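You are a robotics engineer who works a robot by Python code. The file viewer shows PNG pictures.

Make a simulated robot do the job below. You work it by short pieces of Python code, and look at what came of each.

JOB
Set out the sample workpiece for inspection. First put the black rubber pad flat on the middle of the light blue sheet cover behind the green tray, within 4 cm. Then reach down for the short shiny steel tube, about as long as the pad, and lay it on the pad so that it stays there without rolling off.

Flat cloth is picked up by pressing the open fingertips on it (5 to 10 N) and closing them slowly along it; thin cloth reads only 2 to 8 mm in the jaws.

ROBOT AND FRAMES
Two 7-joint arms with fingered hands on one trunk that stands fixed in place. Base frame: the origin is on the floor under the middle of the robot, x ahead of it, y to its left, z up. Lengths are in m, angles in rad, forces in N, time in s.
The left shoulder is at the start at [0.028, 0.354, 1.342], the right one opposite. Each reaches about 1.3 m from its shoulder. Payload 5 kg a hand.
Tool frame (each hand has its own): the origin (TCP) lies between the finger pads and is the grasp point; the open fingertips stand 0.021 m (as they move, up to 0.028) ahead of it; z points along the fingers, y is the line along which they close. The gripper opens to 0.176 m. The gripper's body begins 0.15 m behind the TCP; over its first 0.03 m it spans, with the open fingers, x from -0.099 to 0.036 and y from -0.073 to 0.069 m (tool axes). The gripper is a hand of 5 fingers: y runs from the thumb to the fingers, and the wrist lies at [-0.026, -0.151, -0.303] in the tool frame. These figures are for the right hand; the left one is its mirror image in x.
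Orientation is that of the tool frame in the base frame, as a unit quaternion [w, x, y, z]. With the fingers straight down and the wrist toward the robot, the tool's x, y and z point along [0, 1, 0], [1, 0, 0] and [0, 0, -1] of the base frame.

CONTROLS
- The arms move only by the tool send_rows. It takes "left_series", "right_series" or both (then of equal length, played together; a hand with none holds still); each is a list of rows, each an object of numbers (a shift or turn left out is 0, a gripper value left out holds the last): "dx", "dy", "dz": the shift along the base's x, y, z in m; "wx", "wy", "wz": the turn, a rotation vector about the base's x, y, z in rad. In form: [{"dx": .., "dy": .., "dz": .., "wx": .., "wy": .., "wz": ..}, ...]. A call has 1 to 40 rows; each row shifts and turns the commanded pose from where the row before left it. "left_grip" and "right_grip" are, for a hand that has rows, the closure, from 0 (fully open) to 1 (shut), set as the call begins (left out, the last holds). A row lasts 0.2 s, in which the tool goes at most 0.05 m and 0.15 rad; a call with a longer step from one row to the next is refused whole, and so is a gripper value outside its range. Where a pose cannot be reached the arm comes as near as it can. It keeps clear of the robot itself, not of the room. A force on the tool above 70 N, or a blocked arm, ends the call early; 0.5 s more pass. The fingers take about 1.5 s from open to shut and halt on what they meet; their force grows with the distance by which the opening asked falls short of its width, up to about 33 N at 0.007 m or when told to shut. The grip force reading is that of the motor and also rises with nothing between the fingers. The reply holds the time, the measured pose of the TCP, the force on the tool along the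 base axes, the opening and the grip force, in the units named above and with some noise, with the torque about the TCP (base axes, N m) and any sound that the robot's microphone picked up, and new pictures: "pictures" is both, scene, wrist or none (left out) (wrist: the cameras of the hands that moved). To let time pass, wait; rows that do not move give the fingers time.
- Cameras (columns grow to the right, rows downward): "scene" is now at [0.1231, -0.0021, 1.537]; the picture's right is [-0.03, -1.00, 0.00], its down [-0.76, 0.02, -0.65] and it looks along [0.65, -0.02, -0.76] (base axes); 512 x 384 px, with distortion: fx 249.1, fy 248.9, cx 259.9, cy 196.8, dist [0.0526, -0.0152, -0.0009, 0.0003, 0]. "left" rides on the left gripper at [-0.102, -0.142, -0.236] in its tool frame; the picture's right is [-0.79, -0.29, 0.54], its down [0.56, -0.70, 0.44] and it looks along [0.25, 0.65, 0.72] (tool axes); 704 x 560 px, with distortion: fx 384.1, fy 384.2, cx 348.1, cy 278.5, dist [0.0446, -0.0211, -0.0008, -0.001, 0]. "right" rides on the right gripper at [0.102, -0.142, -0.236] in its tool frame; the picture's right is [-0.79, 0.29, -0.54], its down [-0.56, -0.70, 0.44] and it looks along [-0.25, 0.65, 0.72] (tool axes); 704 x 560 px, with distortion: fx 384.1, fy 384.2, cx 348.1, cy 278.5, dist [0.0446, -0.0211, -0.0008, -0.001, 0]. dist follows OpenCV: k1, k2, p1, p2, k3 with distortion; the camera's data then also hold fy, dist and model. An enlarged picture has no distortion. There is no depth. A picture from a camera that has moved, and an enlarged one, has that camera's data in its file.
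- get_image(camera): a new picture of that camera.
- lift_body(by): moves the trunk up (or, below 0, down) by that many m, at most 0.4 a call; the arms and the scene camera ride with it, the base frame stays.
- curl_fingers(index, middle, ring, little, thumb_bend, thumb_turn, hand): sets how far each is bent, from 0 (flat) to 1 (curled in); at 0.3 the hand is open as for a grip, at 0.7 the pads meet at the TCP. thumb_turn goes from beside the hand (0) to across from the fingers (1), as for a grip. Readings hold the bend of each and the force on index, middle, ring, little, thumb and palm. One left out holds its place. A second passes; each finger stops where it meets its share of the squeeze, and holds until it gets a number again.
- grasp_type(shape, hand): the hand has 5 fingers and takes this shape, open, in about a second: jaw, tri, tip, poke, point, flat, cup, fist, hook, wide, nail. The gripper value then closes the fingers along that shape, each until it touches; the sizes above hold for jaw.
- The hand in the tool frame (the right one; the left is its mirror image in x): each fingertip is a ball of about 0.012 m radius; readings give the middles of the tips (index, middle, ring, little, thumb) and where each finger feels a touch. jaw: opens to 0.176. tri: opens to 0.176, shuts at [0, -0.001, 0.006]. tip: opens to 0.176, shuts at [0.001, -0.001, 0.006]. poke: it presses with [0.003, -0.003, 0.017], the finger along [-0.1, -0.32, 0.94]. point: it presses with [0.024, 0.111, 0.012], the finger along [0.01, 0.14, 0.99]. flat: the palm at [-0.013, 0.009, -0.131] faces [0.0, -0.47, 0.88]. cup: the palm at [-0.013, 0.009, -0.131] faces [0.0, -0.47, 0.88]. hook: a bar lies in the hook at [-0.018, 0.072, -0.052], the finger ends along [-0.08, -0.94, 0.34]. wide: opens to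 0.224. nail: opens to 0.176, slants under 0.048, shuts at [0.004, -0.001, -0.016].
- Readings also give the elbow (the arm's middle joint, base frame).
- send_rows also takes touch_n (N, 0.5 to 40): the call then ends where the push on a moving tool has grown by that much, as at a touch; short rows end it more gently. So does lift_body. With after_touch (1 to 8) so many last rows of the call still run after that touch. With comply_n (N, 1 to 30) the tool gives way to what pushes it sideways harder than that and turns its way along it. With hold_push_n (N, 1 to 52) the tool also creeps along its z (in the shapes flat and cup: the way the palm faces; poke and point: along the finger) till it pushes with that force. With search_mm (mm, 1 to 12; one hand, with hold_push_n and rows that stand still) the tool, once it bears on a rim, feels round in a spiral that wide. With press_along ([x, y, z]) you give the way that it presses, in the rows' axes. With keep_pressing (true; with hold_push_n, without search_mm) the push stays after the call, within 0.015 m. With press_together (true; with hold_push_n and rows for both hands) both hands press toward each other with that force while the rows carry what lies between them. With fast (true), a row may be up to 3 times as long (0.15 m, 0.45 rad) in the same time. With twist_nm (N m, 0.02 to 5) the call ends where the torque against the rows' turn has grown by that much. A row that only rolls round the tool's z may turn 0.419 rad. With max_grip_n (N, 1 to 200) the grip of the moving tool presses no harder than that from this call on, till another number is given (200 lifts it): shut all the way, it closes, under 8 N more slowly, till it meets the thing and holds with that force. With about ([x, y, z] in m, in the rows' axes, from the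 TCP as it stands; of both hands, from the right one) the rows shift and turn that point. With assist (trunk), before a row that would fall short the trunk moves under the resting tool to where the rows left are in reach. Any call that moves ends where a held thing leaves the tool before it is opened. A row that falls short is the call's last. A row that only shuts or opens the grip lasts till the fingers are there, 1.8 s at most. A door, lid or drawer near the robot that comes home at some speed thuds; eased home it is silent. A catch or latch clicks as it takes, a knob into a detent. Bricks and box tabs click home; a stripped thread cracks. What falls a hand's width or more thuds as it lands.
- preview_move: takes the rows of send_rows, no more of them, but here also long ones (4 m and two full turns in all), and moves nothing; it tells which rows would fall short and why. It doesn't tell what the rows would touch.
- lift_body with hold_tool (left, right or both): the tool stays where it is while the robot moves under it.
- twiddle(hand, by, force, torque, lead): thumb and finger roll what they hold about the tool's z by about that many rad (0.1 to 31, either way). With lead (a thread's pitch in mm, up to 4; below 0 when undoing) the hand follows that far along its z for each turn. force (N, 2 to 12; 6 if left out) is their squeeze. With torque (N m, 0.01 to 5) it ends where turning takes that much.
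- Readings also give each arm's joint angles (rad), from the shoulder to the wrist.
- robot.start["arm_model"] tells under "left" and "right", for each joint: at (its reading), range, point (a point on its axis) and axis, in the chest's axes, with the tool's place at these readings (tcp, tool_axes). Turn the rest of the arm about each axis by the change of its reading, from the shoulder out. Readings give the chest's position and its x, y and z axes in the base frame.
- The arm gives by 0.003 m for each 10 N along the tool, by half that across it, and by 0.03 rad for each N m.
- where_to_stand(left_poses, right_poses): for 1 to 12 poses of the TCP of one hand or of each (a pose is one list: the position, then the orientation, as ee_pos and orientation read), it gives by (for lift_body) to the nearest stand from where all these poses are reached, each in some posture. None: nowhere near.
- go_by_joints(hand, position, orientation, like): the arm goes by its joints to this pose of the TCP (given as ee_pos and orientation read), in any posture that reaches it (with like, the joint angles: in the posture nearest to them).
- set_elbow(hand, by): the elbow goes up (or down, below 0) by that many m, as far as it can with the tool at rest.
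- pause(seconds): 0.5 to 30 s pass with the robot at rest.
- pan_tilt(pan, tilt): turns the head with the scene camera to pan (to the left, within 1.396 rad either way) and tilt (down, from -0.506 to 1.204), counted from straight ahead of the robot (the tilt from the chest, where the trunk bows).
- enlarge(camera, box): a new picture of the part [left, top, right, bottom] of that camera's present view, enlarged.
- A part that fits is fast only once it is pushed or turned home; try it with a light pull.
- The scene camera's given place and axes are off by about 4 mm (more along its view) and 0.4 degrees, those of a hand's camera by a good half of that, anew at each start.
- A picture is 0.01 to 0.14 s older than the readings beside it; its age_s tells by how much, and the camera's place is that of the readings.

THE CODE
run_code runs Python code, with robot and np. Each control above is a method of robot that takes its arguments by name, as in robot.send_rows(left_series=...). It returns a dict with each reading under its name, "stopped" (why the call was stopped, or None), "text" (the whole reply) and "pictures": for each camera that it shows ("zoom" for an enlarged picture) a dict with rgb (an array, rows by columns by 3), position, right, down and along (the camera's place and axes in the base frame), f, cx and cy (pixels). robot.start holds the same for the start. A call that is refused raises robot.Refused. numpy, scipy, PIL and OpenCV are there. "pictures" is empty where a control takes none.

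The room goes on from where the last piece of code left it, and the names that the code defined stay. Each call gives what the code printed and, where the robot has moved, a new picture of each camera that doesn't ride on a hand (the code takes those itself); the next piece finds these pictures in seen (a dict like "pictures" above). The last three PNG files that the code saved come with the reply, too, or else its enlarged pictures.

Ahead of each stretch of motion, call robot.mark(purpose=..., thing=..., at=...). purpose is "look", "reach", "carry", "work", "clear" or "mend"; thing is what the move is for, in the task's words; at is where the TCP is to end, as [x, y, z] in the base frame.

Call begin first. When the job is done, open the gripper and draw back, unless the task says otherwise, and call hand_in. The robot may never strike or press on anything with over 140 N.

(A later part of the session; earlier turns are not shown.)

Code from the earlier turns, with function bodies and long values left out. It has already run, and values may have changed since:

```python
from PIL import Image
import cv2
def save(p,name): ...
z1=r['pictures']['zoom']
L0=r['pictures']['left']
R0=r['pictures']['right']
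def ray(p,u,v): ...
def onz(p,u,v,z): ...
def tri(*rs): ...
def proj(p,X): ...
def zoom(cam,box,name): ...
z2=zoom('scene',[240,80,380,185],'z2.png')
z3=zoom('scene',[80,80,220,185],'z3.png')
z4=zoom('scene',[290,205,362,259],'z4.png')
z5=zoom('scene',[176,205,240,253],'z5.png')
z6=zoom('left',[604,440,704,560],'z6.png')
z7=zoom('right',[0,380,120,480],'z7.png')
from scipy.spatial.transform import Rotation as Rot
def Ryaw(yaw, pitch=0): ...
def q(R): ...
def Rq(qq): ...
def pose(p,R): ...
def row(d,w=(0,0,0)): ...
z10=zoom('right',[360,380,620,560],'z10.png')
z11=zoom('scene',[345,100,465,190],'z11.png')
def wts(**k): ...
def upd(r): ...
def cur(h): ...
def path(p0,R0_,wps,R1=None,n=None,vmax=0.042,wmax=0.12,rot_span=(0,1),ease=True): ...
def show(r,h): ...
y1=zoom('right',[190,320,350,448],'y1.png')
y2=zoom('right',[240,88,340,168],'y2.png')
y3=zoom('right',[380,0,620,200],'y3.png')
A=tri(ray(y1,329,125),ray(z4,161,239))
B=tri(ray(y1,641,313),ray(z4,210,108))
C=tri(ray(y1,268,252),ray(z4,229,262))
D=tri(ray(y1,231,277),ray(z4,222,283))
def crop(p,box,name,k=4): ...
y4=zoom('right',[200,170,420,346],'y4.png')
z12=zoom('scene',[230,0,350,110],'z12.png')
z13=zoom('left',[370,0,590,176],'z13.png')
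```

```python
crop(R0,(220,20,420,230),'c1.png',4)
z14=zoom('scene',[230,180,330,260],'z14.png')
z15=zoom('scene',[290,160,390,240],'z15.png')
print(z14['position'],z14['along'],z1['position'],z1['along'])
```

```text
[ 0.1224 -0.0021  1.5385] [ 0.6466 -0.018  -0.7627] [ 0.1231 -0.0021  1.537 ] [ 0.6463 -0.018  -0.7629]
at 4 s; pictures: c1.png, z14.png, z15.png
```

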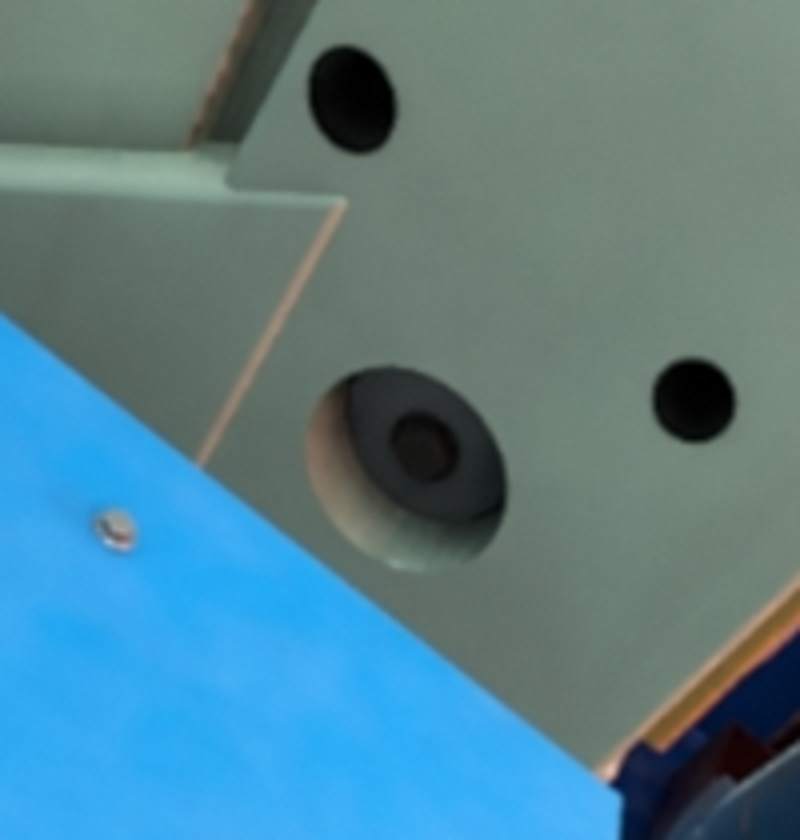

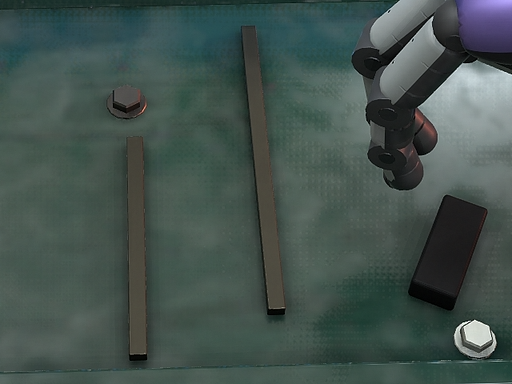

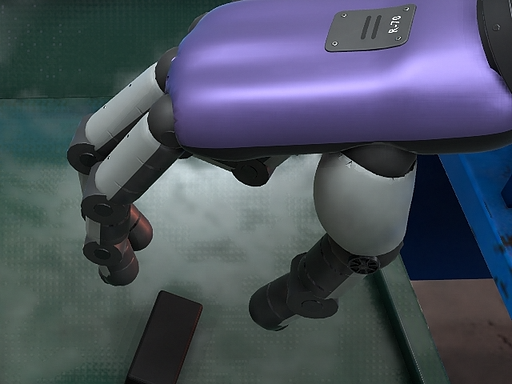

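```python
from scipy.optimize import least_squares
def c1p(u,v): return (220+u/4-0.5,20+v/4-0.5)
OBS={
'boltB':[('s',z2,138,77),('s',z12,212.5,353),('l',z13,571,67),('r',R0,*c1p(117,524))],
'boltF':[('s',z2,374,194),('r',R0,323,380)],
'h1':[('s',z12,141.5,240.5),('l',z13,104.5,54),('r',R0,*c1p(353,100))],
'h2':[('s',z12,300.5,238),('r',R0,*c1p(694,400))],
'apex':[('s',z12,156,270.5),('l',z13,154,89),('r',R0,*c1p(346,200))],
'FL':[('s',z3,71,264),('r',y3,112,58)],
'rod2far':[('s',z14,254,26),('r',z7,37,264)],
'rod2n1':[('s',z14,268,309),('r',y4,150,295)],
'rod2n2':[('s',z14,285,308),('r',y4,150,327)],
'rod1n1':[('s',z14,130,355),('r',y4,63,54)],
'rod1n2':[('s',z14,147,354),('r',y4,62,77)],
'rod1f2':[('s',z14,142,136.5),('r',y4,487,214)],
'wbolt':[('s',z4,259,315),('r',y1,129,322)],
'padA':[('s',z4,161,239),('r',y1,329,125)],
'padB':[('s',z4,210,108),('r',y1,641,313)],
'padC':[('s',z4,229,262),('r',y1,268,252)],
'padD':[('s',z4,222,283),('r',y1,231,277)],
'tubeR':[('s',z5,334,164),('r',y2,408,402)],
'tubeL':[('s',z5,173,214),('l',z6,565,419)],
'rack':[('s',z11,424,93),('r',z10,510,203)],
}
def corr(p,e):
    M=np.array([p['right'],p['down'],p['along']]).T
    U,_,Vt=np.linalg.svd(M);M=U@Vt
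    M2=M@Rot.from_rotvec(e[3:]).as_matrix()
    o=dict(p);o['position']=np.array(p['position'])+M@e[:3];o['right'],o['down'],o['along']=M2.T
    return o
def BA(OBS,extra=None):
    names=list(OBS)
    X0=np.array([tri(*[ray(p,u,v) for c,p,u,v in OBS[n]])[0] for n in names])
    idx={'s':0,'l':1,'r':2}
    def res(x):
        E=x[:18].reshape(3,6);X=x[18:].reshape(-1,3);out=[]
        for n,P in zip(names,X):
            for c,p,u,v in OBS[n]:
                o,d=ray(corr(p,E[idx[c]]),u,v)
                w=(P-o);out+=list(np.cross(w/np.linalg.norm(w),d)/0.0012)
        out+=list(E[0]/np.array([.003,.003,.005,.005,.005,.005]))
        for i in (1,2): out+=list(E[i]/np.array([.002,.002,.003,.003,.003,.003]))
        if extra: out+=list(extra(E,dict(zip(names,X))))
        return np.array(out)
    sol=least_squares(res,np.r_[np.zeros(18),X0.ravel()],x_scale=0.003)
    E=sol.x[:18].reshape(3,6);X=dict(zip(names,sol.x[18:].reshape(-1,3)))
    cov=np.linalg.inv(sol.jac.T@sol.jac);sd=np.sqrt(np.diag(cov))[18:].reshape(-1,3)
    print('cost',sol.cost);print(E)
    for n,sdd in zip(names,sd): print(n,X[n],sdd,np.round(tri(*[ray(corr(p,E[idx[c]]),u,v) for c,p,u,v in OBS[n]])[1],4))
    return E,X
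E,X=BA(OBS)
```

```text
cost 5.883365993138801
[[-0.0011 -0.0008 -0.0051  0.0057 -0.0061  0.0016]
 [ 0.0011 -0.0016  0.0004  0.0008  0.0014 -0.0015]
 [-0.0021 -0.0007 -0.     -0.0013 -0.0025  0.0003]]
boltB [ 1.1757 -0.1035  0.9646] [0.004  0.0017 0.0033] [0.0004 0.0003 0.0001 0.0001]
boltF [ 0.9328 -0.3362  0.961 ] [0.003  0.0015 0.0037] [0. 0.]
h1 [ 1.7031 -0.0248  0.8815] [0.0111 0.0027 0.0058] [0.0003 0.0003 0.0001]
h2 [ 1.6982 -0.293   0.8843] [0.0318 0.0052 0.0153] [0.0009 0.0009]
apex [ 1.702  -0.0486  0.8308] [0.0112 0.0027 0.0063] [0.0004 0.0003 0.0003]
FL [0.8504 0.5617 0.957 ] [0.0039 0.0046 0.0033] [0.0004 0.0004]
rod2far [ 0.7797 -0.0901  0.8385] [0.0024 0.0016 0.0032] [0.0005 0.0005]
rod2n1 [ 0.5211 -0.0789  0.8401] [0.0014 0.0017 0.0031] [0.0001 0.0001]
rod2n2 [ 0.5215 -0.0904  0.8392] [0.0014 0.0017 0.0031] [0.0002 0.0002]
rod1n1 [0.4898 0.0131 0.8409] [0.0015 0.0019 0.0029] [0.0003 0.0003]
rod1n2 [0.4898 0.002  0.8411] [0.0014 0.0019 0.0029] [0.0001 0.0001]
rod1f2 [0.6679 0.0026 0.8404] [0.0019 0.0019 0.0031] [0.0002 0.0002]
wbolt [ 0.4976 -0.2135  0.8415] [0.0013 0.0016 0.0038] [0.0005 0.0005]
padA [ 0.5338 -0.1747  0.8492] [0.0014 0.0016 0.0035] [0.0002 0.0002]
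padB [ 0.6042 -0.2095  0.8489] [0.002  0.0015 0.0038] [0. 0.]
padC [ 0.52   -0.2024  0.8509] [0.0014 0.0016 0.0037] [0. 0.]
padD [ 0.519  -0.2019  0.8349] [0.0014 0.0016 0.0038] [0.0003 0.0003]
tubeR [0.5912 0.1307 0.8504] [0.0018 0.0023 0.0029] [0. 0.]
tubeL [0.5695 0.1952 0.8487] [0.0024 0.0021 0.0045] [0.0004 0.0004]
rack [ 1.159  -0.9008  0.8516] [0.0058 0.0066 0.0053] [0.0002 0.0002]
at 4 s; pictures: none, as the robot has not moved
```

```python
Rg=Ryaw(63.5,3)
pc=(X['padB']+X['padC'])/2
robot.mark(purpose='reach',thing='black rubber pad',at=[float(pc[0]),float(pc[1]),0.85])
p0,Rr=cur('right')
rows=path(p0,Rr,[[pc[0],pc[1],0.866]],Rg,vmax=0.025)
r=upd(robot.send_rows(right_series=rows,right_grip=0.67,pictures='wrist')); show(r,'right')
R2=r['pictures']['right']; save(R2,'R2.png')
y5=zoom('right',[210,290,410,450],'y5.png')
for n in ('padA','padB','padC','wbolt'): print(n,proj(corr(y5,E[2]),X[n]))
```

```text
stopped None t 5.8
  ee_pos [0.5625, -0.2095, 0.8669]
  orientation [0.005, 0.229, 0.973, 0.026]
  ft_force [-1.0, 0.3, 0.4]
  ft_torque [-0.02, -0.06, -0.02]
  opening 0.0559
  finger_force 0.0
  finger forces [0.0, 0.0, 0.0, 0.1, 0.0, 0.1]
  fingertips [[0.0159, 0.0404, 0.0075], [-0.0155, 0.0407, 0.007], [-0.0428, -0.0124, -0.0975], [-0.0646, -0.0142, -0.1078], [-0.0001, -0.0431, 0.0055]]
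  joint angles [0.572, 0.901, -0.764, 2.208, 1.127, -1.115, -0.129]
  elbow [0.22, -0.7308, 1.0743]
  chest [0.0266, -0.0002, 1.3431]
padA [305.3736 115.1956]
padB [578.6331 289.2536]
padC [256.6874 225.8664]
wbolt [134.6057 285.8524]
at 6 s; pictures: scene, R2.png, y5.png
```

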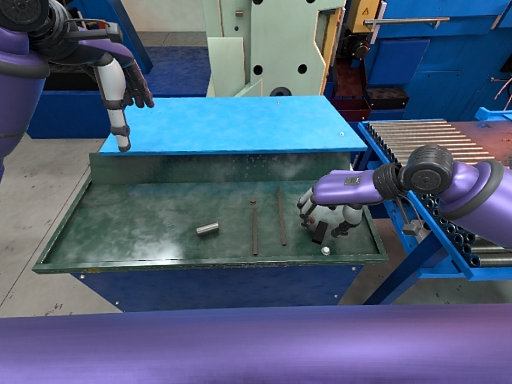

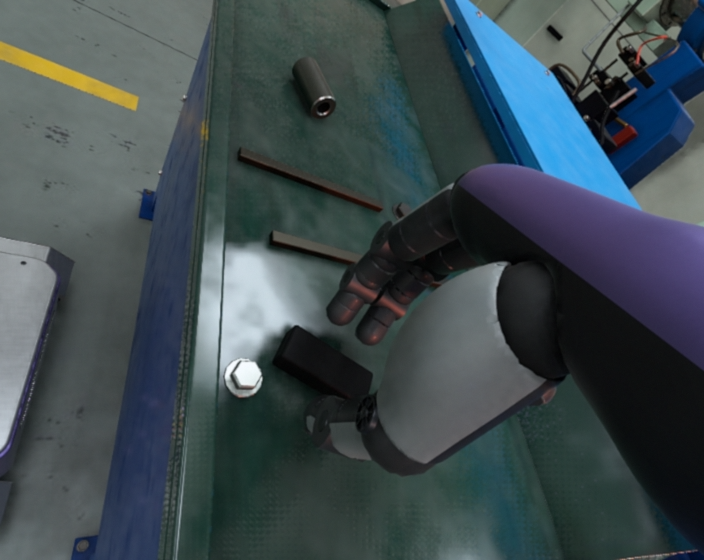

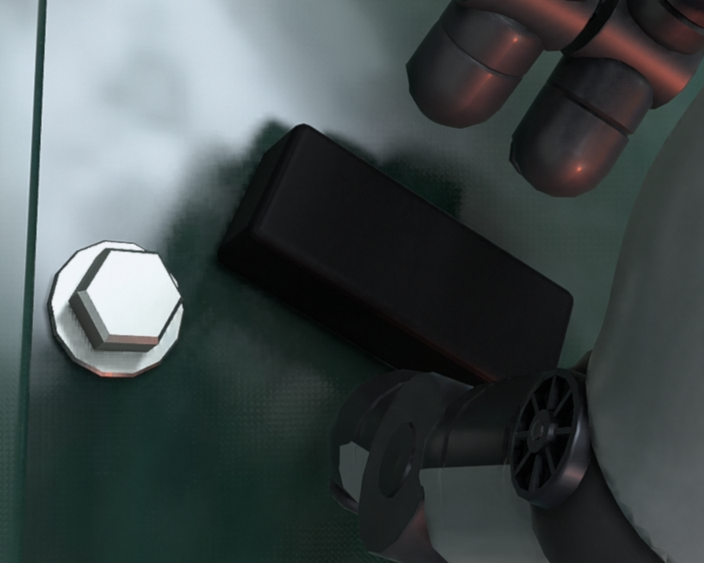

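```python
r=upd(robot.get_image(camera='right')); print(r.get('right_ee_pos'))
p0,Rr=cur('right')
d=np.array([pc[0],pc[1]-0.0005,0])-np.array([p0[0],p0[1],0]); print(d)
rows=[row(d/2+[0,0,-0.005]),row(d/2+[0,0,-0.004])]+[row((0,0,-0.003))]*4
r=upd(robot.send_rows(right_series=rows,touch_n=2.5,pictures='wrist')); show(r,'right')
save(r['pictures']['right'],'R3.png')
y6=zoom('right',[230,280,430,440],'y6.png')
```

```text
None
[-0.0004  0.0031  0.    ]
stopped stopped in row 6 (right hand): the force on the tool changed by as much as was asked; the commanded pose now lies on the row's line, as far along as the tool got t 7.5
  ee_pos [0.5625, -0.205, 0.8523]
  orientation [0.004, 0.229, 0.973, 0.024]
  ft_force [0.1, 0.1, 0.4]
  ft_torque [-0.01, -0.03, 0.03]
  opening 0.056
  finger_force 0.0
  finger forces [0.0, 0.0, 0.0, 0.0, 0.1, 0.1]
  fingertips [[0.0159, 0.0404, 0.0075], [-0.0155, 0.0407, 0.007], [-0.0428, -0.0124, -0.0975], [-0.0646, -0.0142, -0.1078], [-0.0001, -0.0431, 0.0055]]
  joint angles [0.56, 0.89, -0.777, 2.192, 1.108, -1.101, -0.138]
  elbow [0.2191, -0.7232, 1.0682]
  chest [0.0265, -0.0001, 1.3431]
at 8 s; pictures: scene, R3.png, y6.png
```

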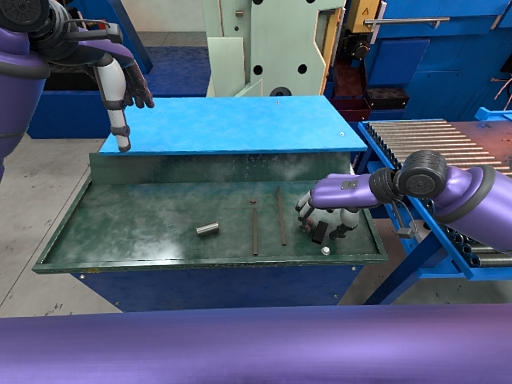

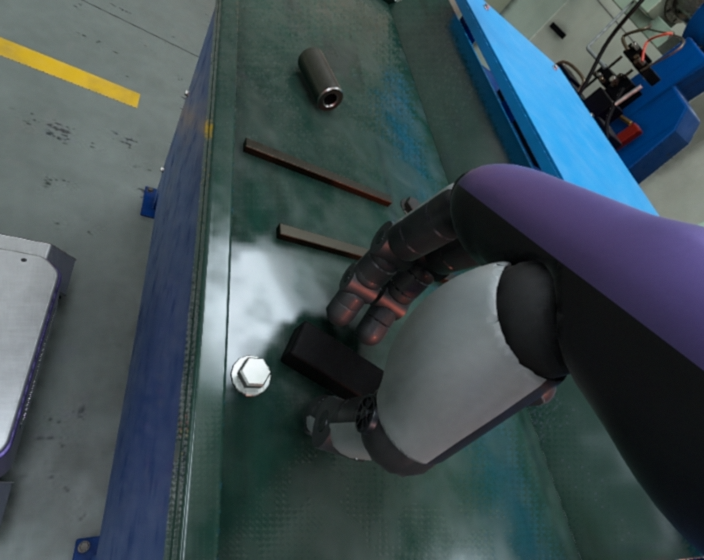

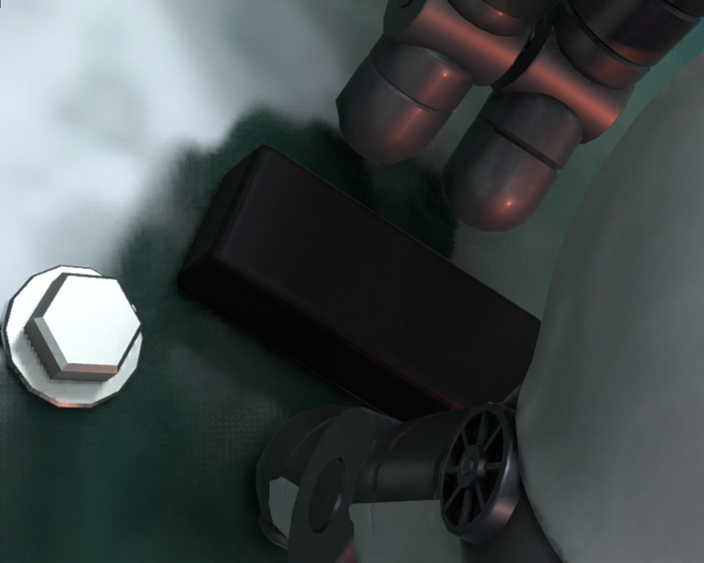

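```python
r=upd(robot.send_rows(right_series=[row((0,0,0))],right_grip=1.0,max_grip_n=12,pictures='wrist')); show(r,'right')
print(r['text'])
y7=zoom('right',[230,280,430,440],'y7.png')
```

```text
stopped None t 9.6
  ee_pos [0.5628, -0.2048, 0.8525]
  orientation [0.005, 0.229, 0.973, 0.026]
  ft_force [0.4, 0.0, 0.1]
  ft_torque [0.04, 0.0, -0.01]
  opening 0.025
  finger_force 12.0
  finger forces [7.3, 4.9, 0.0, 0.0, 12.0, 0.0]
  fingertips [[0.0161, 0.0222, 0.0079], [-0.0152, 0.0242, 0.0069], [-0.0429, -0.0105, -0.1069], [-0.0628, -0.0126, -0.1172], [0.0008, -0.0302, 0.0054]]
  joint angles [0.559, 0.89, -0.777, 2.192, 1.108, -1.1, -0.138]
  elbow [0.2191, -0.7232, 1.0682]
  chest [0.0267, -0.0001, 1.3431]
time_s: 9.6
left_ee_pos: [0.7241, 0.3218, 1.1601]
left_orientation: [-0.001, 0.707, 0.707, 0.0]
left_ft_force: [0.0, 0.3, -1.0]
left_mean force: [-0.07, 0.01, 0.11]
left_ft_torque: [0.0, 0.02, -0.01]
left_opening: 0.1755
left_finger_force: 0.1
left_shape: jaw
left_bend: [0.3, 0.3, 0.3, 0.3, 0.3, 0.97]
left_finger forces: [0.0, 0.1, 0.0, 0.0, 0.0, 0.0]
left_fingertips: [[-0.0106, 0.0995, 0.0059], [0.0192, 0.0995, 0.0067], [0.0477, 0.1008, 0.0001], [0.0756, 0.0978, -0.031], [0.0007, -0.1002, 0.0047]]
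left_joint angles: [0.984, 0.567, -0.449, 2.103, 0.717, -2.032, 0.714]
left_elbow: [0.3943, 0.6098, 1.1201]
right_ee_pos: [0.5628, -0.2048, 0.8525]
right_orientation: [0.005, 0.229, 0.973, 0.026]
right_ft_force: [0.4, 0.0, 0.1]
right_mean force: [0.0, 0.24, 0.17]
right_ft_torque: [0.04, 0.0, -0.01]
right_opening: 0.025
right_finger_force: 12.0
right_shape: tri
right_bend: [0.65, 0.65, 0.99, 1.0, 0.62, 1.0]
right_finger forces: [7.3, 4.9, 0.0, 0.0, 12.0, 0.0]
right_fingertips: [[0.0161, 0.0222, 0.0079], [-0.0152, 0.0242, 0.0069], [-0.0429, -0.0105, -0.1069], [-0.0628, -0.0126, -0.1172], [0.0008, -0.0302, 0.0054]]
right_touch: [[0.0162, 0.0131, 0.0071], [-0.0151, 0.0125, 0.006], -, -, [0.0001, -0.019, 0.006]]
right_joint angles: [0.559, 0.89, -0.777, 2.192, 1.108, -1.1, -0.138]
right_elbow: [0.2191, -0.7232, 1.0682]
right joints allow a turn about the tool's z of: [1.396, -3.316]
trunk travel left (down, up): [-0.501, 0.3]
chest position: [0.0267, -0.0001, 1.3431]
chest axes: [[0.9991, -0.0001, -0.0436], [0.0001, 1.0, 0.0], [0.0436, 0.0, 0.9991]]
head pan, tilt: [-0.028, 0.853]
at 10 s; pictures: scene, y7.png
```

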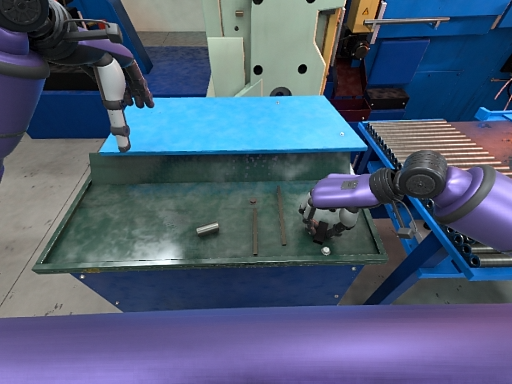

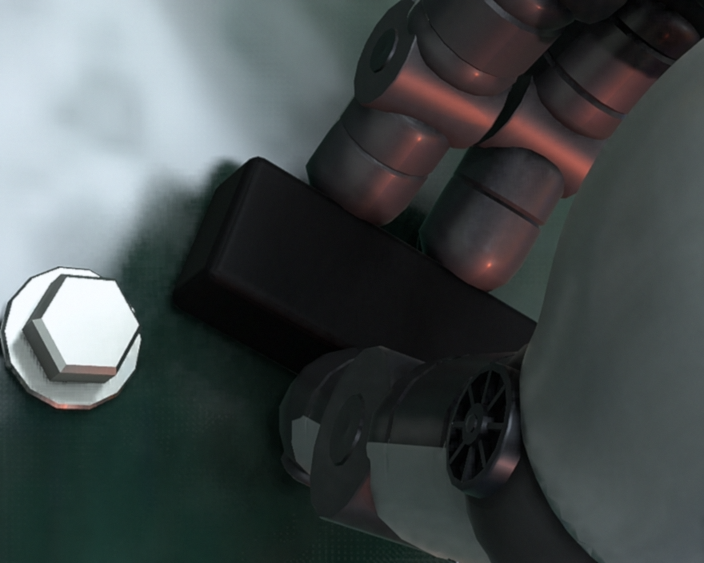

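```python
cs=lambda p:corr(p,E[0]);cl=lambda p:corr(p,E[1]);cr=lambda p:corr(p,E[2])
for zc in (0.953,0.957):
    FR=onz(cs(z2),467,243,zc);BR=onz(cs(z2),307,54,zc);FL=onz(cs(z3),71,264,zc)
    print(zc,'FR',FR,'BR',BR,'FL',FL,'back',onz(cs(z3),270,64,zc),'left',onz(cs(z3),165,102,zc))
    print(' R0 BR',onz(cr(R0),375,217,zc),'back',onz(cr(R0),140,34,zc),'front',onz(cr(R0),0,293,zc),onz(cr(R0),300,452,zc),'right',onz(cr(R0),363,375,zc))
    print(' L0 back',onz(cl(L0),290,208,zc),onz(cl(L0),545,0,zc),'front',onz(cl(L0),330,377,zc),onz(cl(L0),703,142,zc))
    print(' y3',onz(cr(y3),112,58,zc),onz(cr(y3),409,289,zc),onz(cr(y3),545,508,zc),onz(cr(y3),300,462,zc))
poly=np.array([FR[:2],BR[:2],[BR[0],FL[1]],FL[:2]],np.float32)
m=cv2.moments(poly);print('centroid',m['m10']/m['m00'],m['m01']/m['m00'],'bbox',(poly.min(0)+poly.max(0))/2)
```

```text
0.953 FR [ 0.8581 -0.4148  0.953 ] BR [ 1.2475 -0.3265  0.953 ] FL [0.8547 0.5654 0.953 ] back [1.2478 0.4645 0.953 ] left [1.1598 0.5696 0.953 ]
 R0 BR [ 1.2482 -0.3226  0.953 ] back [1.247  0.1062 0.953 ] front [ 0.8524 -0.0358  0.953 ] [ 0.8526 -0.3439  0.953 ] right [ 0.9722 -0.3892  0.953 ]
 L0 back [1.2424 0.4307 0.953 ] [ 1.2442 -0.1394  0.953 ] front [0.8516 0.4533 0.953 ] [ 0.8512 -0.06    0.953 ]
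 y3 [0.8611 0.5815 0.953 ] [1.2515 0.5745 0.953 ] [1.2538 0.2792 0.953 ] [0.86   0.1274 0.953 ]
0.957 FR [ 0.853 -0.412  0.957] BR [ 1.2398 -0.3243  0.957 ] FL [0.8497 0.5616 0.957 ] back [1.2401 0.4613 0.957 ] left [1.1527 0.5657 0.957 ]
 R0 BR [ 1.243  -0.3211  0.957 ] back [1.2419 0.1034 0.957 ] front [ 0.8512 -0.0372  0.957 ] [ 0.8514 -0.3423  0.957 ] right [ 0.9698 -0.3871  0.957 ]
 L0 back [1.2364 0.4288 0.957 ] [ 1.2382 -0.1362  0.957 ] front [0.8491 0.4512 0.957 ] [ 0.8487 -0.0575  0.957 ]
 y3 [0.8515 0.5631 0.957 ] [1.2338 0.5562 0.957 ] [1.2361 0.267  0.957 ] [0.8504 0.1183 0.957 ]
centroid 1.042527908121636 0.09698998333903522 bbox [1.0448 0.0748]
at 10 s; pictures: none, as the robot has not moved
```

```python
Rp=Ryaw(10,3)
T=np.array([1.046,0.087,0.956])
# pad centre is about 3 mm toward the thumb from the TCP
tcp=T+Rp.apply([0,0.003,0]); tcp[2]=0.956+0.0215
robot.mark(purpose='carry',thing='black rubber pad',at=[float(a) for a in tcp])
p0,Rr=cur('right')
rows=path(p0,Rr,[p0+[0.003,0.002,0.05],[0.66,-0.15,1.0],[0.84,-0.04,1.045],[1.02,0.072,1.03],[tcp[0],tcp[1],0.995]],Rp,rot_span=(0.08,0.92))
print(len(rows),robot.preview_move(right_series=rows)['text'])
r=upd(robot.send_rows(right_series=rows,pictures='both')); show(r,'right')
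R4=r['pictures']['right']; save(R4,'R4.png')
r2=robot.get_image(camera='left'); L1=r2['pictures']['left']; save(L1,'L1.png')
```

```text
19 every row is in reach
right fingertips at the last pose, as now bent (base frame): [[1.068, 0.107, 0.988], [1.075, 0.077, 0.989], [1.04, 0.042, 1.101], [1.042, 0.022, 1.111], [1.019, 0.082, 0.988]]
stopped stopped in row 7 (right hand): the held thing left the tool; the commanded pose is now the measured one t 11.4
  ee_pos [0.6257, -0.1728, 0.9808]
  orientation [0.002, 0.311, 0.95, 0.024]
  ft_force [-2.4, -4.1, 1.9]
  ft_torque [0.52, -0.38, -0.08]
  opening 0.0092
  finger_force 0.1
  finger forces [0.0, 0.1, 0.0, 0.0, 0.0, 0.0]
  fingertips [[0.0153, 0.0131, 0.0073], [-0.0151, 0.0168, 0.0072], [-0.0445, -0.0122, -0.0971], [-0.0633, -0.0139, -0.1093], [0.0002, -0.0222, 0.006]]
  joint angles [0.805, 0.749, -0.747, 2.171, 1.094, -1.342, 0.145]
  elbow [0.3149, -0.6761, 1.0887]
  chest [0.024, -0.0048, 1.3432]
at 12 s; pictures: scene, R4.png, L1.png
```

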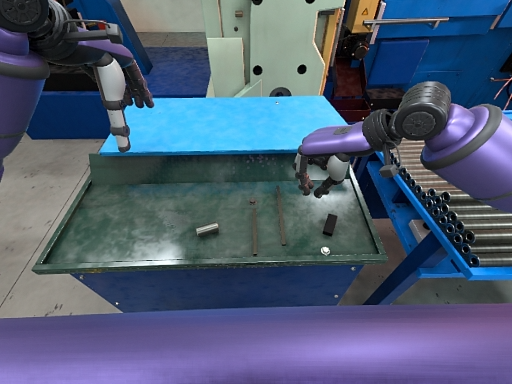

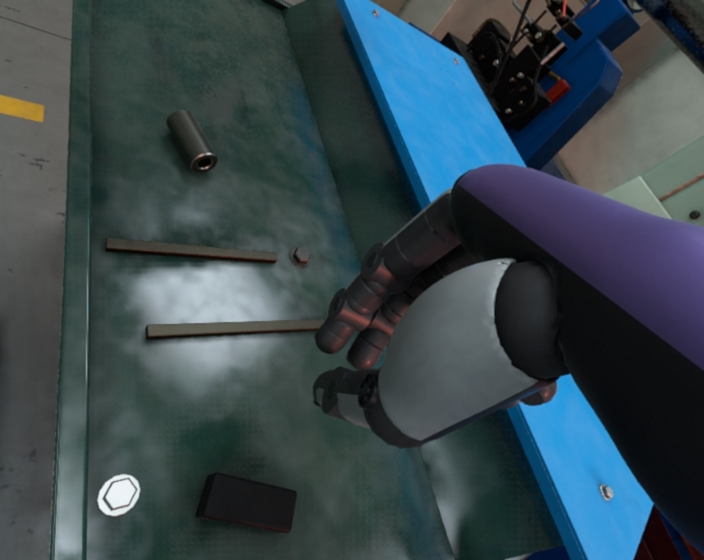

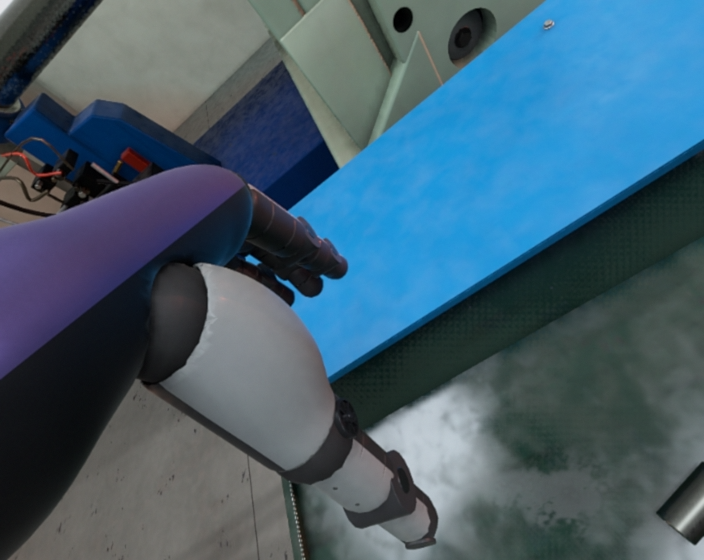

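```python
print(r['text'])
y8=zoom('right',[170,440,320,560],'y8.png')
z16=zoom('scene',[294,198,366,262],'z16.png')
print(y8['position'],R4['position'],y8['along'],R4['along'])
```

```text
time_s: 11.4
left_ee_pos: [0.7219, 0.3177, 1.1615]
left_orientation: [0.001, 0.708, 0.706, 0.001]
left_ft_force: [-1.9, -3.0, 4.0]
left_ft_torque: [0.71, -0.4, 0.13]
left_opening: 0.1755
left_finger_force: 0.1
left_shape: jaw
left_bend: [0.3, 0.3, 0.3, 0.3, 0.3, 0.97]
left_finger forces: [0.0, 0.1, 0.0, 0.0, 0.0, 0.1]
left_fingertips: [[-0.0106, 0.0995, 0.0059], [0.0192, 0.0995, 0.0067], [0.0477, 0.1008, 0.0001], [0.0756, 0.0978, -0.031], [0.0007, -0.1002, 0.0047]]
left_joint angles: [0.983, 0.567, -0.445, 2.105, 0.721, -2.032, 0.714]
left_elbow: [0.3986, 0.6077, 1.1217]
right_ee_pos: [0.6257, -0.1728, 0.9808]
right_orientation: [0.002, 0.311, 0.95, 0.024]
right_ft_force: [-2.4, -4.1, 1.9]
right_ft_torque: [0.52, -0.38, -0.08]
right_opening: 0.0092
right_finger_force: 0.1
right_shape: tri
right_bend: [0.69, 0.68, 0.95, 0.96, 0.67, 1.0]
right_finger forces: [0.0, 0.1, 0.0, 0.0, 0.0, 0.0]
right_fingertips: [[0.0153, 0.0131, 0.0073], [-0.0151, 0.0168, 0.0072], [-0.0445, -0.0122, -0.0971], [-0.0633, -0.0139, -0.1093], [0.0002, -0.0222, 0.006]]
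right_joint angles: [0.805, 0.749, -0.747, 2.171, 1.094, -1.342, 0.145]
right_elbow: [0.3149, -0.6761, 1.0887]
right joints allow a turn about the tool's z of: [2.443, -3.316]
trunk travel left (down, up): [-0.501, 0.3]
chest position: [0.024, -0.0048, 1.3432]
chest axes: [[0.9991, 0.0, -0.0414], [0.0002, 1.0, 0.0032], [0.0414, -0.0032, 0.9991]]
head pan, tilt: [-0.028, 0.853]
heard: thud
stopped in row 7 (right hand): the held thing left the tool; the commanded pose is now the measured one
[ 0.4571 -0.2357  1.2102] [ 0.4541 -0.2383  1.2096] [ 0.5984  0.411  -0.6878] [ 0.6012  0.4088 -0.6867]
at 12 s; pictures: y8.png, z16.png
```

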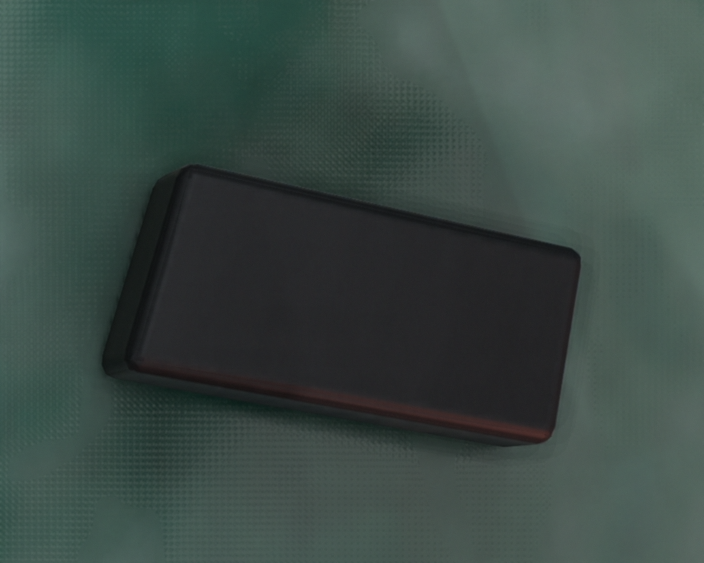

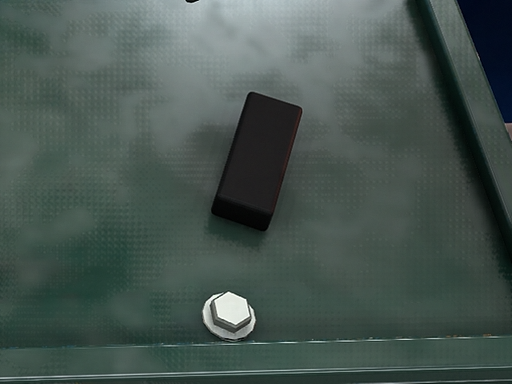

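```python
def mask_pad(p,seed):
    im=cv2.GaussianBlur(p['rgb'].astype(np.float32),(0,0),1.0)
    m=((im[...,1]-im[...,0]<5)&(im[...,1]<60)).astype(np.uint8)
    m=cv2.morphologyEx(m,cv2.MORPH_OPEN,np.ones((3,3),np.uint8))
    n,lab=cv2.connectedComponents(m);return (lab==lab[seed[1],seed[0]]).astype(np.uint8)
def boxpts(c,yaw,L,W,H,z0,rr=0.0025):
    dirs=np.array([[np.cos(a)*np.cos(b),np.sin(a)*np.cos(b),np.sin(b)] for a in np.linspace(0,2*np.pi,16,endpoint=False) for b in np.linspace(-np.pi/2,np.pi/2,9)])
    C=np.array([[sx*(L/2-rr),sy*(W/2-rr),H/2+sz*(H/2-rr)] for sx in(-1,1) for sy in(-1,1) for sz in(-1,1)])
    P=(C[:,None]+rr*dirs[None]).reshape(-1,3)
    return Rot.from_euler('z',yaw).apply(P)+[c[0],c[1],z0]
def projn(p,P):
    d=P-p['position'];return np.c_[p['cx']+p['f']*(d@p['right'])/(d@p['along']),p['cy']+p['f']*(d@p['down'])/(d@p['along'])]
ang=np.linspace(0,2*np.pi,48,endpoint=False);U=np.c_[np.cos(ang),np.sin(ang)]
man={'y8':[(186,166),(196,165),(572,247),(581,257),(554,433),(546,442),(510,447),(109,377),(102,368),(104,355),(153,186),(160,177)],
     'z16':[(249,93),(255,92),(300,107),(303,111),(269,226),(264,231),(213,215),(211,210),(213,200),(246,97)]}
views=[(cr(y8),np.array(man['y8'],float)),(cs(z16),np.array(man['z16'],float))]
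def res(x):
    out=[]
    for i,(p,pts) in enumerate(views):
        P=boxpts(x[:2]+(x[6:8] if i else 0),x[2],x[3],x[4],x[5],0.831)
        out+=list(((projn(p,P)@U.T).max(0)-(pts@U.T).max(0))/p['f']*1000)
    return np.array(out)
sol=least_squares(res,[0.585,-0.24,-0.5,0.078,0.031,0.019,0,0],x_scale=0.001);print(sol.x,np.degrees(sol.x[2]),np.std(sol.fun))
padfit=sol.x.copy()
for i,(p,pts) in enumerate(views):
    P=boxpts(sol.x[:2]+(sol.x[6:8] if i else 0),sol.x[2],*sol.x[3:6],0.831)
    im=np.clip((p['rgb']/255.)**0.5*255,0,255).astype(np.uint8).copy()
    cv2.polylines(im,[cv2.convexHull(projn(p,P).round().astype(np.int32))],True,(255,255,0),1)
    Image.fromarray(im).save(f'f{i}.png')
Image.fromarray(np.clip((y7['rgb']/255.)**0.5*255,0,255).astype(np.uint8)).save('f2.png')
```

```text
[ 0.5912 -0.2446 -0.4293  0.0797  0.0317  0.0184  0.001  -0.0013] -24.598708650040948 0.33953545007970864
at 12 s; pictures: f0.png, f1.png, f2.png
```

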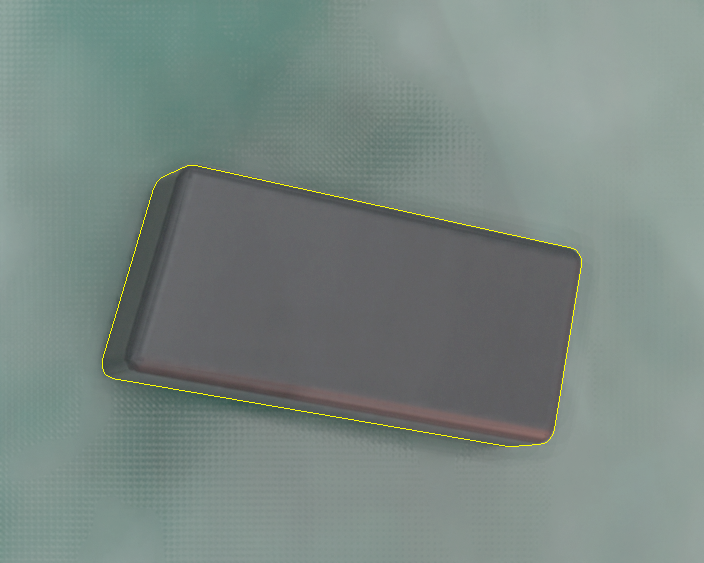

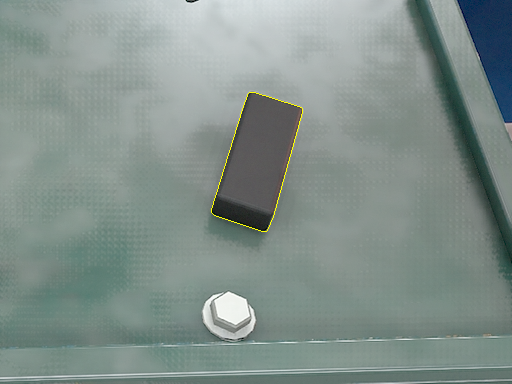

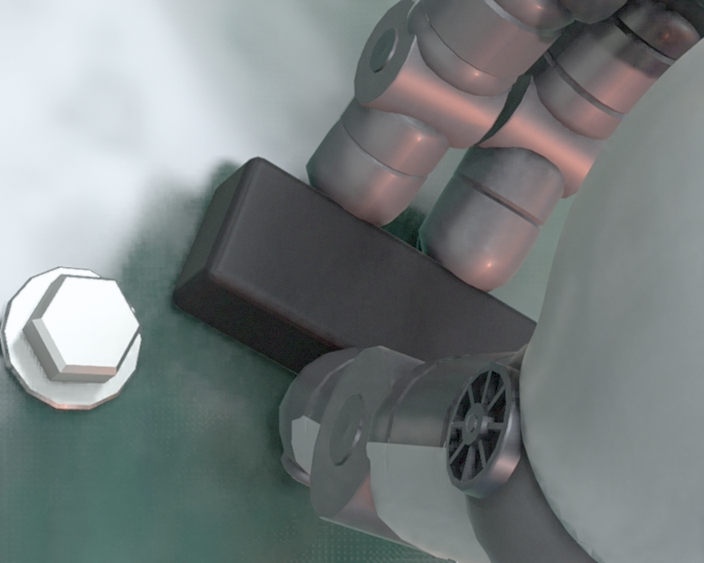

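```python
pc=np.array([0.5916,-0.2451,0.831])
Rg=Ryaw(65.4,1)
g=pc+Rg.apply([0,0.002,0]); g[2]=0.850
robot.mark(purpose='mend',thing='black rubber pad',at=[float(a) for a in g])
r=upd(robot.pause(seconds=0.5))
p0,Rr=cur('right')
rows=path(p0,Rr,[[g[0]+0.004,g[1]+0.008,0.915],[g[0],g[1],0.885],[g[0],g[1],0.872]],Rg,vmax=0.025,rot_span=(0,0.75))
print(len(rows))
r=upd(robot.send_rows(right_series=rows,right_grip=0.70,pictures='wrist')); show(r,'right')
y9=zoom('right',[230,280,430,440],'y9.png')
P=boxpts(padfit[:2],padfit[2],*padfit[3:6],0.831)
im=np.clip((y9['rgb']/255.)**0.6*255,0,255).astype(np.uint8).copy()
cv2.polylines(im,[cv2.convexHull(projn(cr(y9),P).round().astype(np.int32))],True,(255,255,0),1)
Image.fromarray(im).save('y9.png')
```

```text
8
stopped None t 14.0
  ee_pos [0.5917, -0.2431, 0.8715]
  orientation [0.003, 0.214, 0.977, 0.012]
  ft_force [0.1, -1.1, 0.1]
  ft_torque [0.03, -0.02, -0.02]
  opening 0.0519
  finger_force 0.1
  finger forces [0.0, 0.0, 0.0, 0.1, 0.0, 0.1]
  fingertips [[0.0149, 0.0385, 0.0065], [-0.0154, 0.0384, 0.0071], [-0.0441, -0.012, -0.0965], [-0.0631, -0.0138, -0.1076], [-0.0001, -0.0412, 0.0051]]
  joint angles [0.613, 0.915, -0.74, 2.124, 1.23, -1.147, -0.251]
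  elbow [0.2282, -0.7342, 1.0858]
  chest [0.0267, -0.0002, 1.3437]
at 14 s; pictures: scene, y9.png
```

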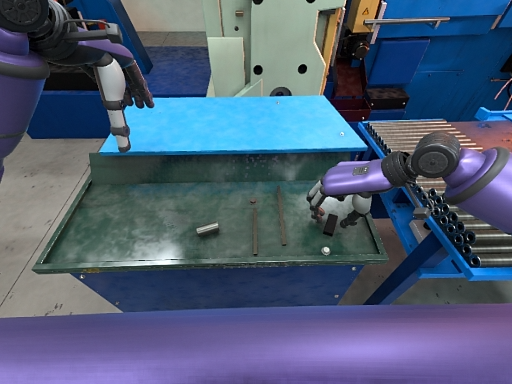

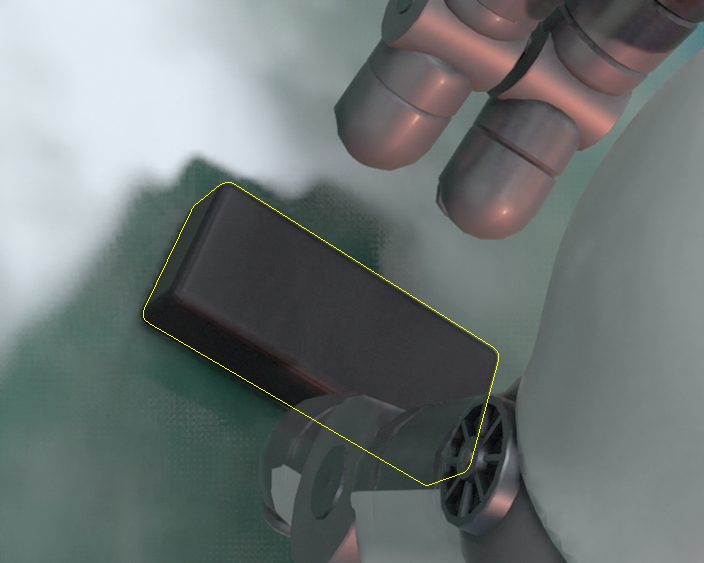

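```python
rows=[row((0,0,-0.006)),row((0,0,-0.007)),row((0,0,-0.005))]
r=upd(robot.send_rows(right_series=rows,right_grip=0.75)); show(r,'right')
r=upd(robot.send_rows(right_series=[row((0,0,0))]*5,hold_push_n=4)); show(r,'right'); print(r.get('right_touch'),r.get('right_mean force'))
if r['right_ee_pos'][2]<0.8525:
    r=upd(robot.send_rows(right_series=[row((0,0,0))]*6,right_grip=1.0,max_grip_n=7,hold_push_n=4)); show(r,'right'); print(r.get('right_touch'),r.get('right_mean force'))
y10=zoom('right',[230,280,430,440],'y10.png')
Image.fromarray(np.clip((y10['rgb']/255.)**0.6*255,0,255).astype(np.uint8)).save('y10.png')
```

```text
stopped None t 15.0
  ee_pos [0.5914, -0.2451, 0.8532]
  orientation [0.004, 0.214, 0.977, 0.012]
  ft_force [0.6, -1.2, 0.0]
  ft_torque [-0.01, -0.03, 0.0]
  opening 0.0427
  finger_force 0.1
  finger forces [0.0, 0.0, 0.0, 0.0, 0.5, 0.1]
  fingertips [[0.0154, 0.0325, 0.0074], [-0.0141, 0.0326, 0.0064], [-0.0435, -0.0119, -0.1002], [-0.0629, -0.0139, -0.1107], [0.0002, -0.0309, 0.0045]]
  joint angles [0.588, 0.913, -0.749, 2.11, 1.213, -1.121, -0.267]
  elbow [0.2233, -0.7346, 1.0808]
  chest [0.0266, -0.0002, 1.3437]
stopped None t 16.2
  ee_pos [0.5908, -0.2446, 0.8503]
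  orientation [0.004, 0.213, 0.977, 0.009]
  ft_force [-0.1, 0.3, 4.2]
  ft_torque [-0.14, 0.08, 0.03]
  opening 0.0448
  finger_force 0.1
  finger forces [0.0, 0.1, 0.0, 0.0, 3.7, 0.0]
  fingertips [[0.0155, 0.0345, 0.0075], [-0.0153, 0.0335, 0.0068], [-0.0441, -0.012, -0.0972], [-0.0626, -0.014, -0.1083], [0.0003, -0.036, 0.0055]]
  joint angles [0.59, 0.908, -0.754, 2.107, 1.208, -1.124, -0.267]
  elbow [0.2235, -0.7324, 1.0801]
  chest [0.0265, -0.0001, 1.3438]
[None, None, None, None, [0.0069, -0.043, 0.022]] [0.06, -0.34, 2.07]
stopped None t 18.5
  ee_pos [0.5908, -0.245, 0.8505]
  orientation [0.004, 0.214, 0.977, 0.009]
  ft_force [-1.2, 0.4, 3.6]
  ft_torque [-0.15, 0.08, 0.0]
  opening 0.0274
  finger_force 7.0
  finger forces [2.7, 3.9, 0.0, 0.1, 11.0, 0.0]
  fingertips [[0.0148, 0.0252, 0.0069], [-0.0157, 0.0249, 0.0076], [-0.0446, -0.0106, -0.1131], [-0.0644, -0.0112, -0.1235], [0.0004, -0.0287, 0.0051]]
  joint angles [0.59, 0.908, -0.754, 2.107, 1.208, -1.124, -0.267]
  elbow [0.2234, -0.7296, 1.0798]
  chest [0.0265, -0.0001, 1.3438]
[[0.0151, 0.0147, 0.0056], [-0.0152, 0.0141, 0.007], None, None, [0.0027, -0.0239, 0.0127]] [-0.67, -1.05, 4.37]
at 19 s; pictures: scene, y10.png
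```

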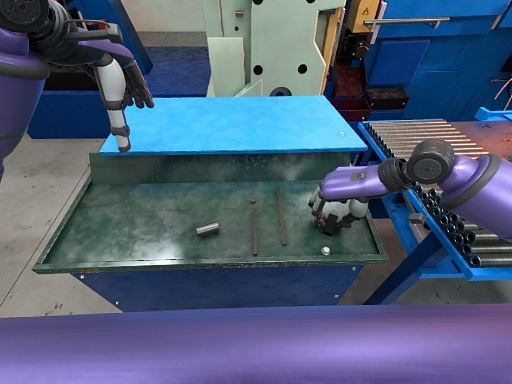

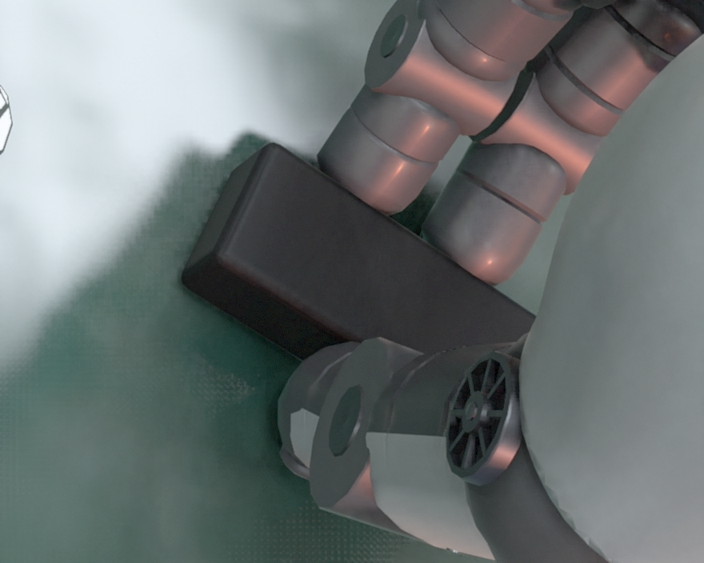

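```python
p0,Rr=cur('right')
Rg2=Ryaw(65.4,-2.3)
w=(Rg2*Rr.inv()).as_rotvec(); print(np.degrees(w))
ab=Rr.apply([0.007,-0.0357,0.0216])
r=upd(robot.send_rows(right_series=[row((0,0,0))]+[row((0,0,0),w/3)]*3+[row((0,0,0))],right_grip=1.0,max_grip_n=1.5,hold_push_n=4,about=[float(a) for a in ab])); show(r,'right'); print(r.get('right_touch'))
r=upd(robot.send_rows(right_series=[row((0,0,0))]*3,right_grip=1.0,max_grip_n=7)); show(r,'right'); print(r.get('right_touch'),r.get('right_mean force'))
y11=zoom('right',[230,280,430,440],'y11.png')
def gam(p,name,g=0.6): Image.fromarray(np.clip((p['rgb']/255.)**g*255,0,255).astype(np.uint8)).save(name)
gam(y11,'y11.png')
```

```text
[-3.0002  1.6268  0.1051]
stopped None t 20.0
  ee_pos [0.5918, -0.2425, 0.8504]
  orientation [-0.005, 0.214, 0.977, -0.015]
  ft_force [0.6, -0.5, 3.8]
  ft_torque [0.14, -0.01, 0.0]
  opening 0.0281
  finger_force 1.7
  finger forces [4.8, 1.2, 0.1, 0.0, 2.7, 0.1]
  fingertips [[0.0148, 0.0252, 0.0069], [-0.0157, 0.0249, 0.0076], [-0.0446, -0.0113, -0.1034], [-0.0637, -0.0124, -0.1126], [0.0002, -0.0312, 0.0044]]
  joint angles [0.63, 0.88, -0.778, 2.094, 1.189, -1.19, -0.236]
  elbow [0.2388, -0.7236, 1.079]
  chest [0.0265, 0.0, 1.3437]
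[[0.01, 0.0238, 0.0175], [-0.0156, 0.0128, 0.0075], None, None, [-0.0001, -0.0177, 0.0048]]
stopped None t 21.1
  ee_pos [0.5919, -0.2427, 0.8502]
  orientation [-0.004, 0.214, 0.977, -0.015]
  ft_force [0.9, -0.5, 5.0]
  ft_torque [0.08, -0.07, -0.03]
  opening 0.0283
  finger_force 7.6
  finger forces [4.5, 4.6, 0.1, 0.1, 7.1, 0.0]
  fingertips [[0.0148, 0.0252, 0.0069], [-0.0151, 0.0235, 0.0075], [-0.044, -0.0106, -0.1122], [-0.0642, -0.0111, -0.1218], [0.0015, -0.0288, 0.0053]]
  joint angles [0.63, 0.88, -0.78, 2.096, 1.187, -1.19, -0.236]
  elbow [0.2388, -0.7236, 1.079]
  chest [0.0265, -0.0001, 1.3437]
[[0.013, 0.0189, 0.0124], [-0.0158, 0.0149, 0.0104], None, None, [-0.0001, -0.0182, 0.005]] [0.23, -0.65, 4.33]
at 21 s; pictures: scene, y11.png
```

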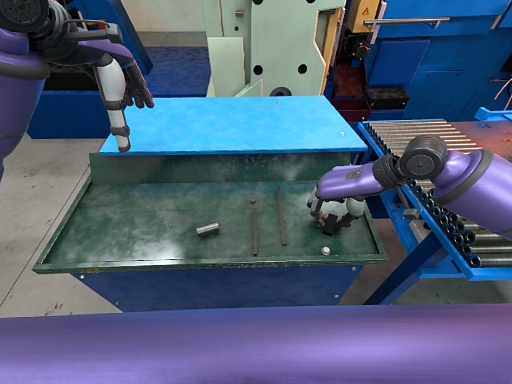

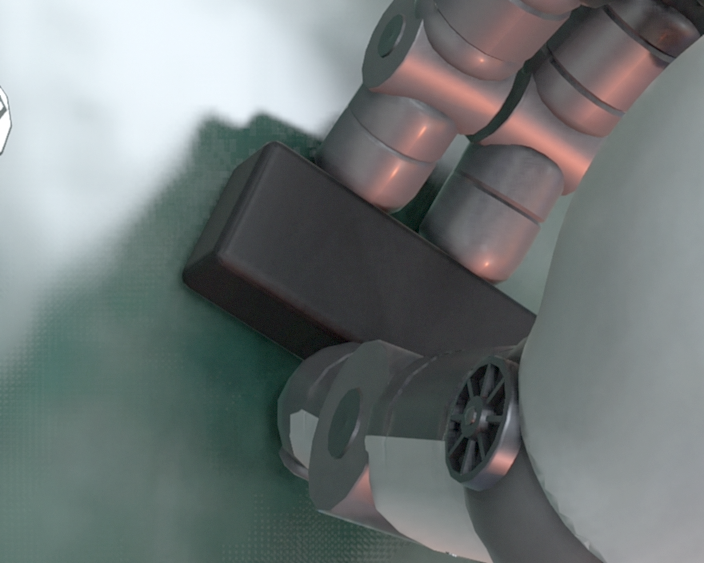

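```python
robot.mark(purpose='carry',thing='black rubber pad',at=[1.046,0.087,0.978])
r=upd(robot.send_rows(right_series=[row((0,0,0.003)),row((0,0,0.005)),row((0,0,0.007)),row((0,0,0.005))])); show(r,'right'); print(r.get('right_touch'))
a=zoom('right',[230,280,430,440],'a.png'); gam(a,'a.png')
r=upd(robot.pause(seconds=1.0)); show(r,'right'); print(r.get('right_touch'),r.get('right_mean force'))
b=zoom('right',[230,280,430,440],'b.png'); gam(b,'b.png')
```

```text
stopped None t 22.2
  ee_pos [0.5932, -0.2426, 0.8672]
  orientation [-0.003, 0.215, 0.977, -0.019]
  ft_force [-0.1, -0.1, 1.2]
  ft_torque [-0.04, -0.03, 0.03]
  opening 0.0278
  finger_force 7.0
  finger forces [2.9, 3.5, 0.0, 0.0, 6.3, 0.1]
  fingertips [[0.0148, 0.0252, 0.0069], [-0.0142, 0.025, 0.0074], [-0.0432, -0.008, -0.1139], [-0.0649, -0.01, -0.1231], [0.0015, -0.0288, 0.0053]]
  joint angles [0.654, 0.881, -0.773, 2.114, 1.197, -1.222, -0.215]
  elbow [0.2457, -0.7226, 1.0824]
  chest [0.0267, 0.0, 1.3438]
[[0.0155, 0.0151, 0.0074], [-0.0154, 0.0144, 0.0073], None, None, [-0.0004, -0.0173, 0.0047]]
stopped None t 23.2
  ee_pos [0.5931, -0.2426, 0.8667]
  orientation [-0.004, 0.214, 0.977, -0.02]
  ft_force [0.6, 0.1, 0.2]
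  ft_torque [0.01, 0.01, -0.01]
  opening 0.0278
  finger_force 7.1
  finger forces [2.8, 3.6, 0.0, 0.1, 6.4, 0.1]
  fingertips [[0.0148, 0.0252, 0.0069], [-0.0142, 0.025, 0.0074], [-0.0432, -0.008, -0.1139], [-0.0649, -0.01, -0.1231], [0.0015, -0.0288, 0.0053]]
  joint angles [0.654, 0.881, -0.773, 2.112, 1.199, -1.222, -0.216]
  elbow [0.2457, -0.7226, 1.0824]
  chest [0.0267, -0.0002, 1.3437]
[[0.0159, 0.0148, 0.007], [-0.0144, 0.0141, 0.007], None, None, [-0.0006, -0.0172, 0.0052]] [-0.13, 0.05, -0.59]
at 23 s; pictures: scene, a.png, b.png
```

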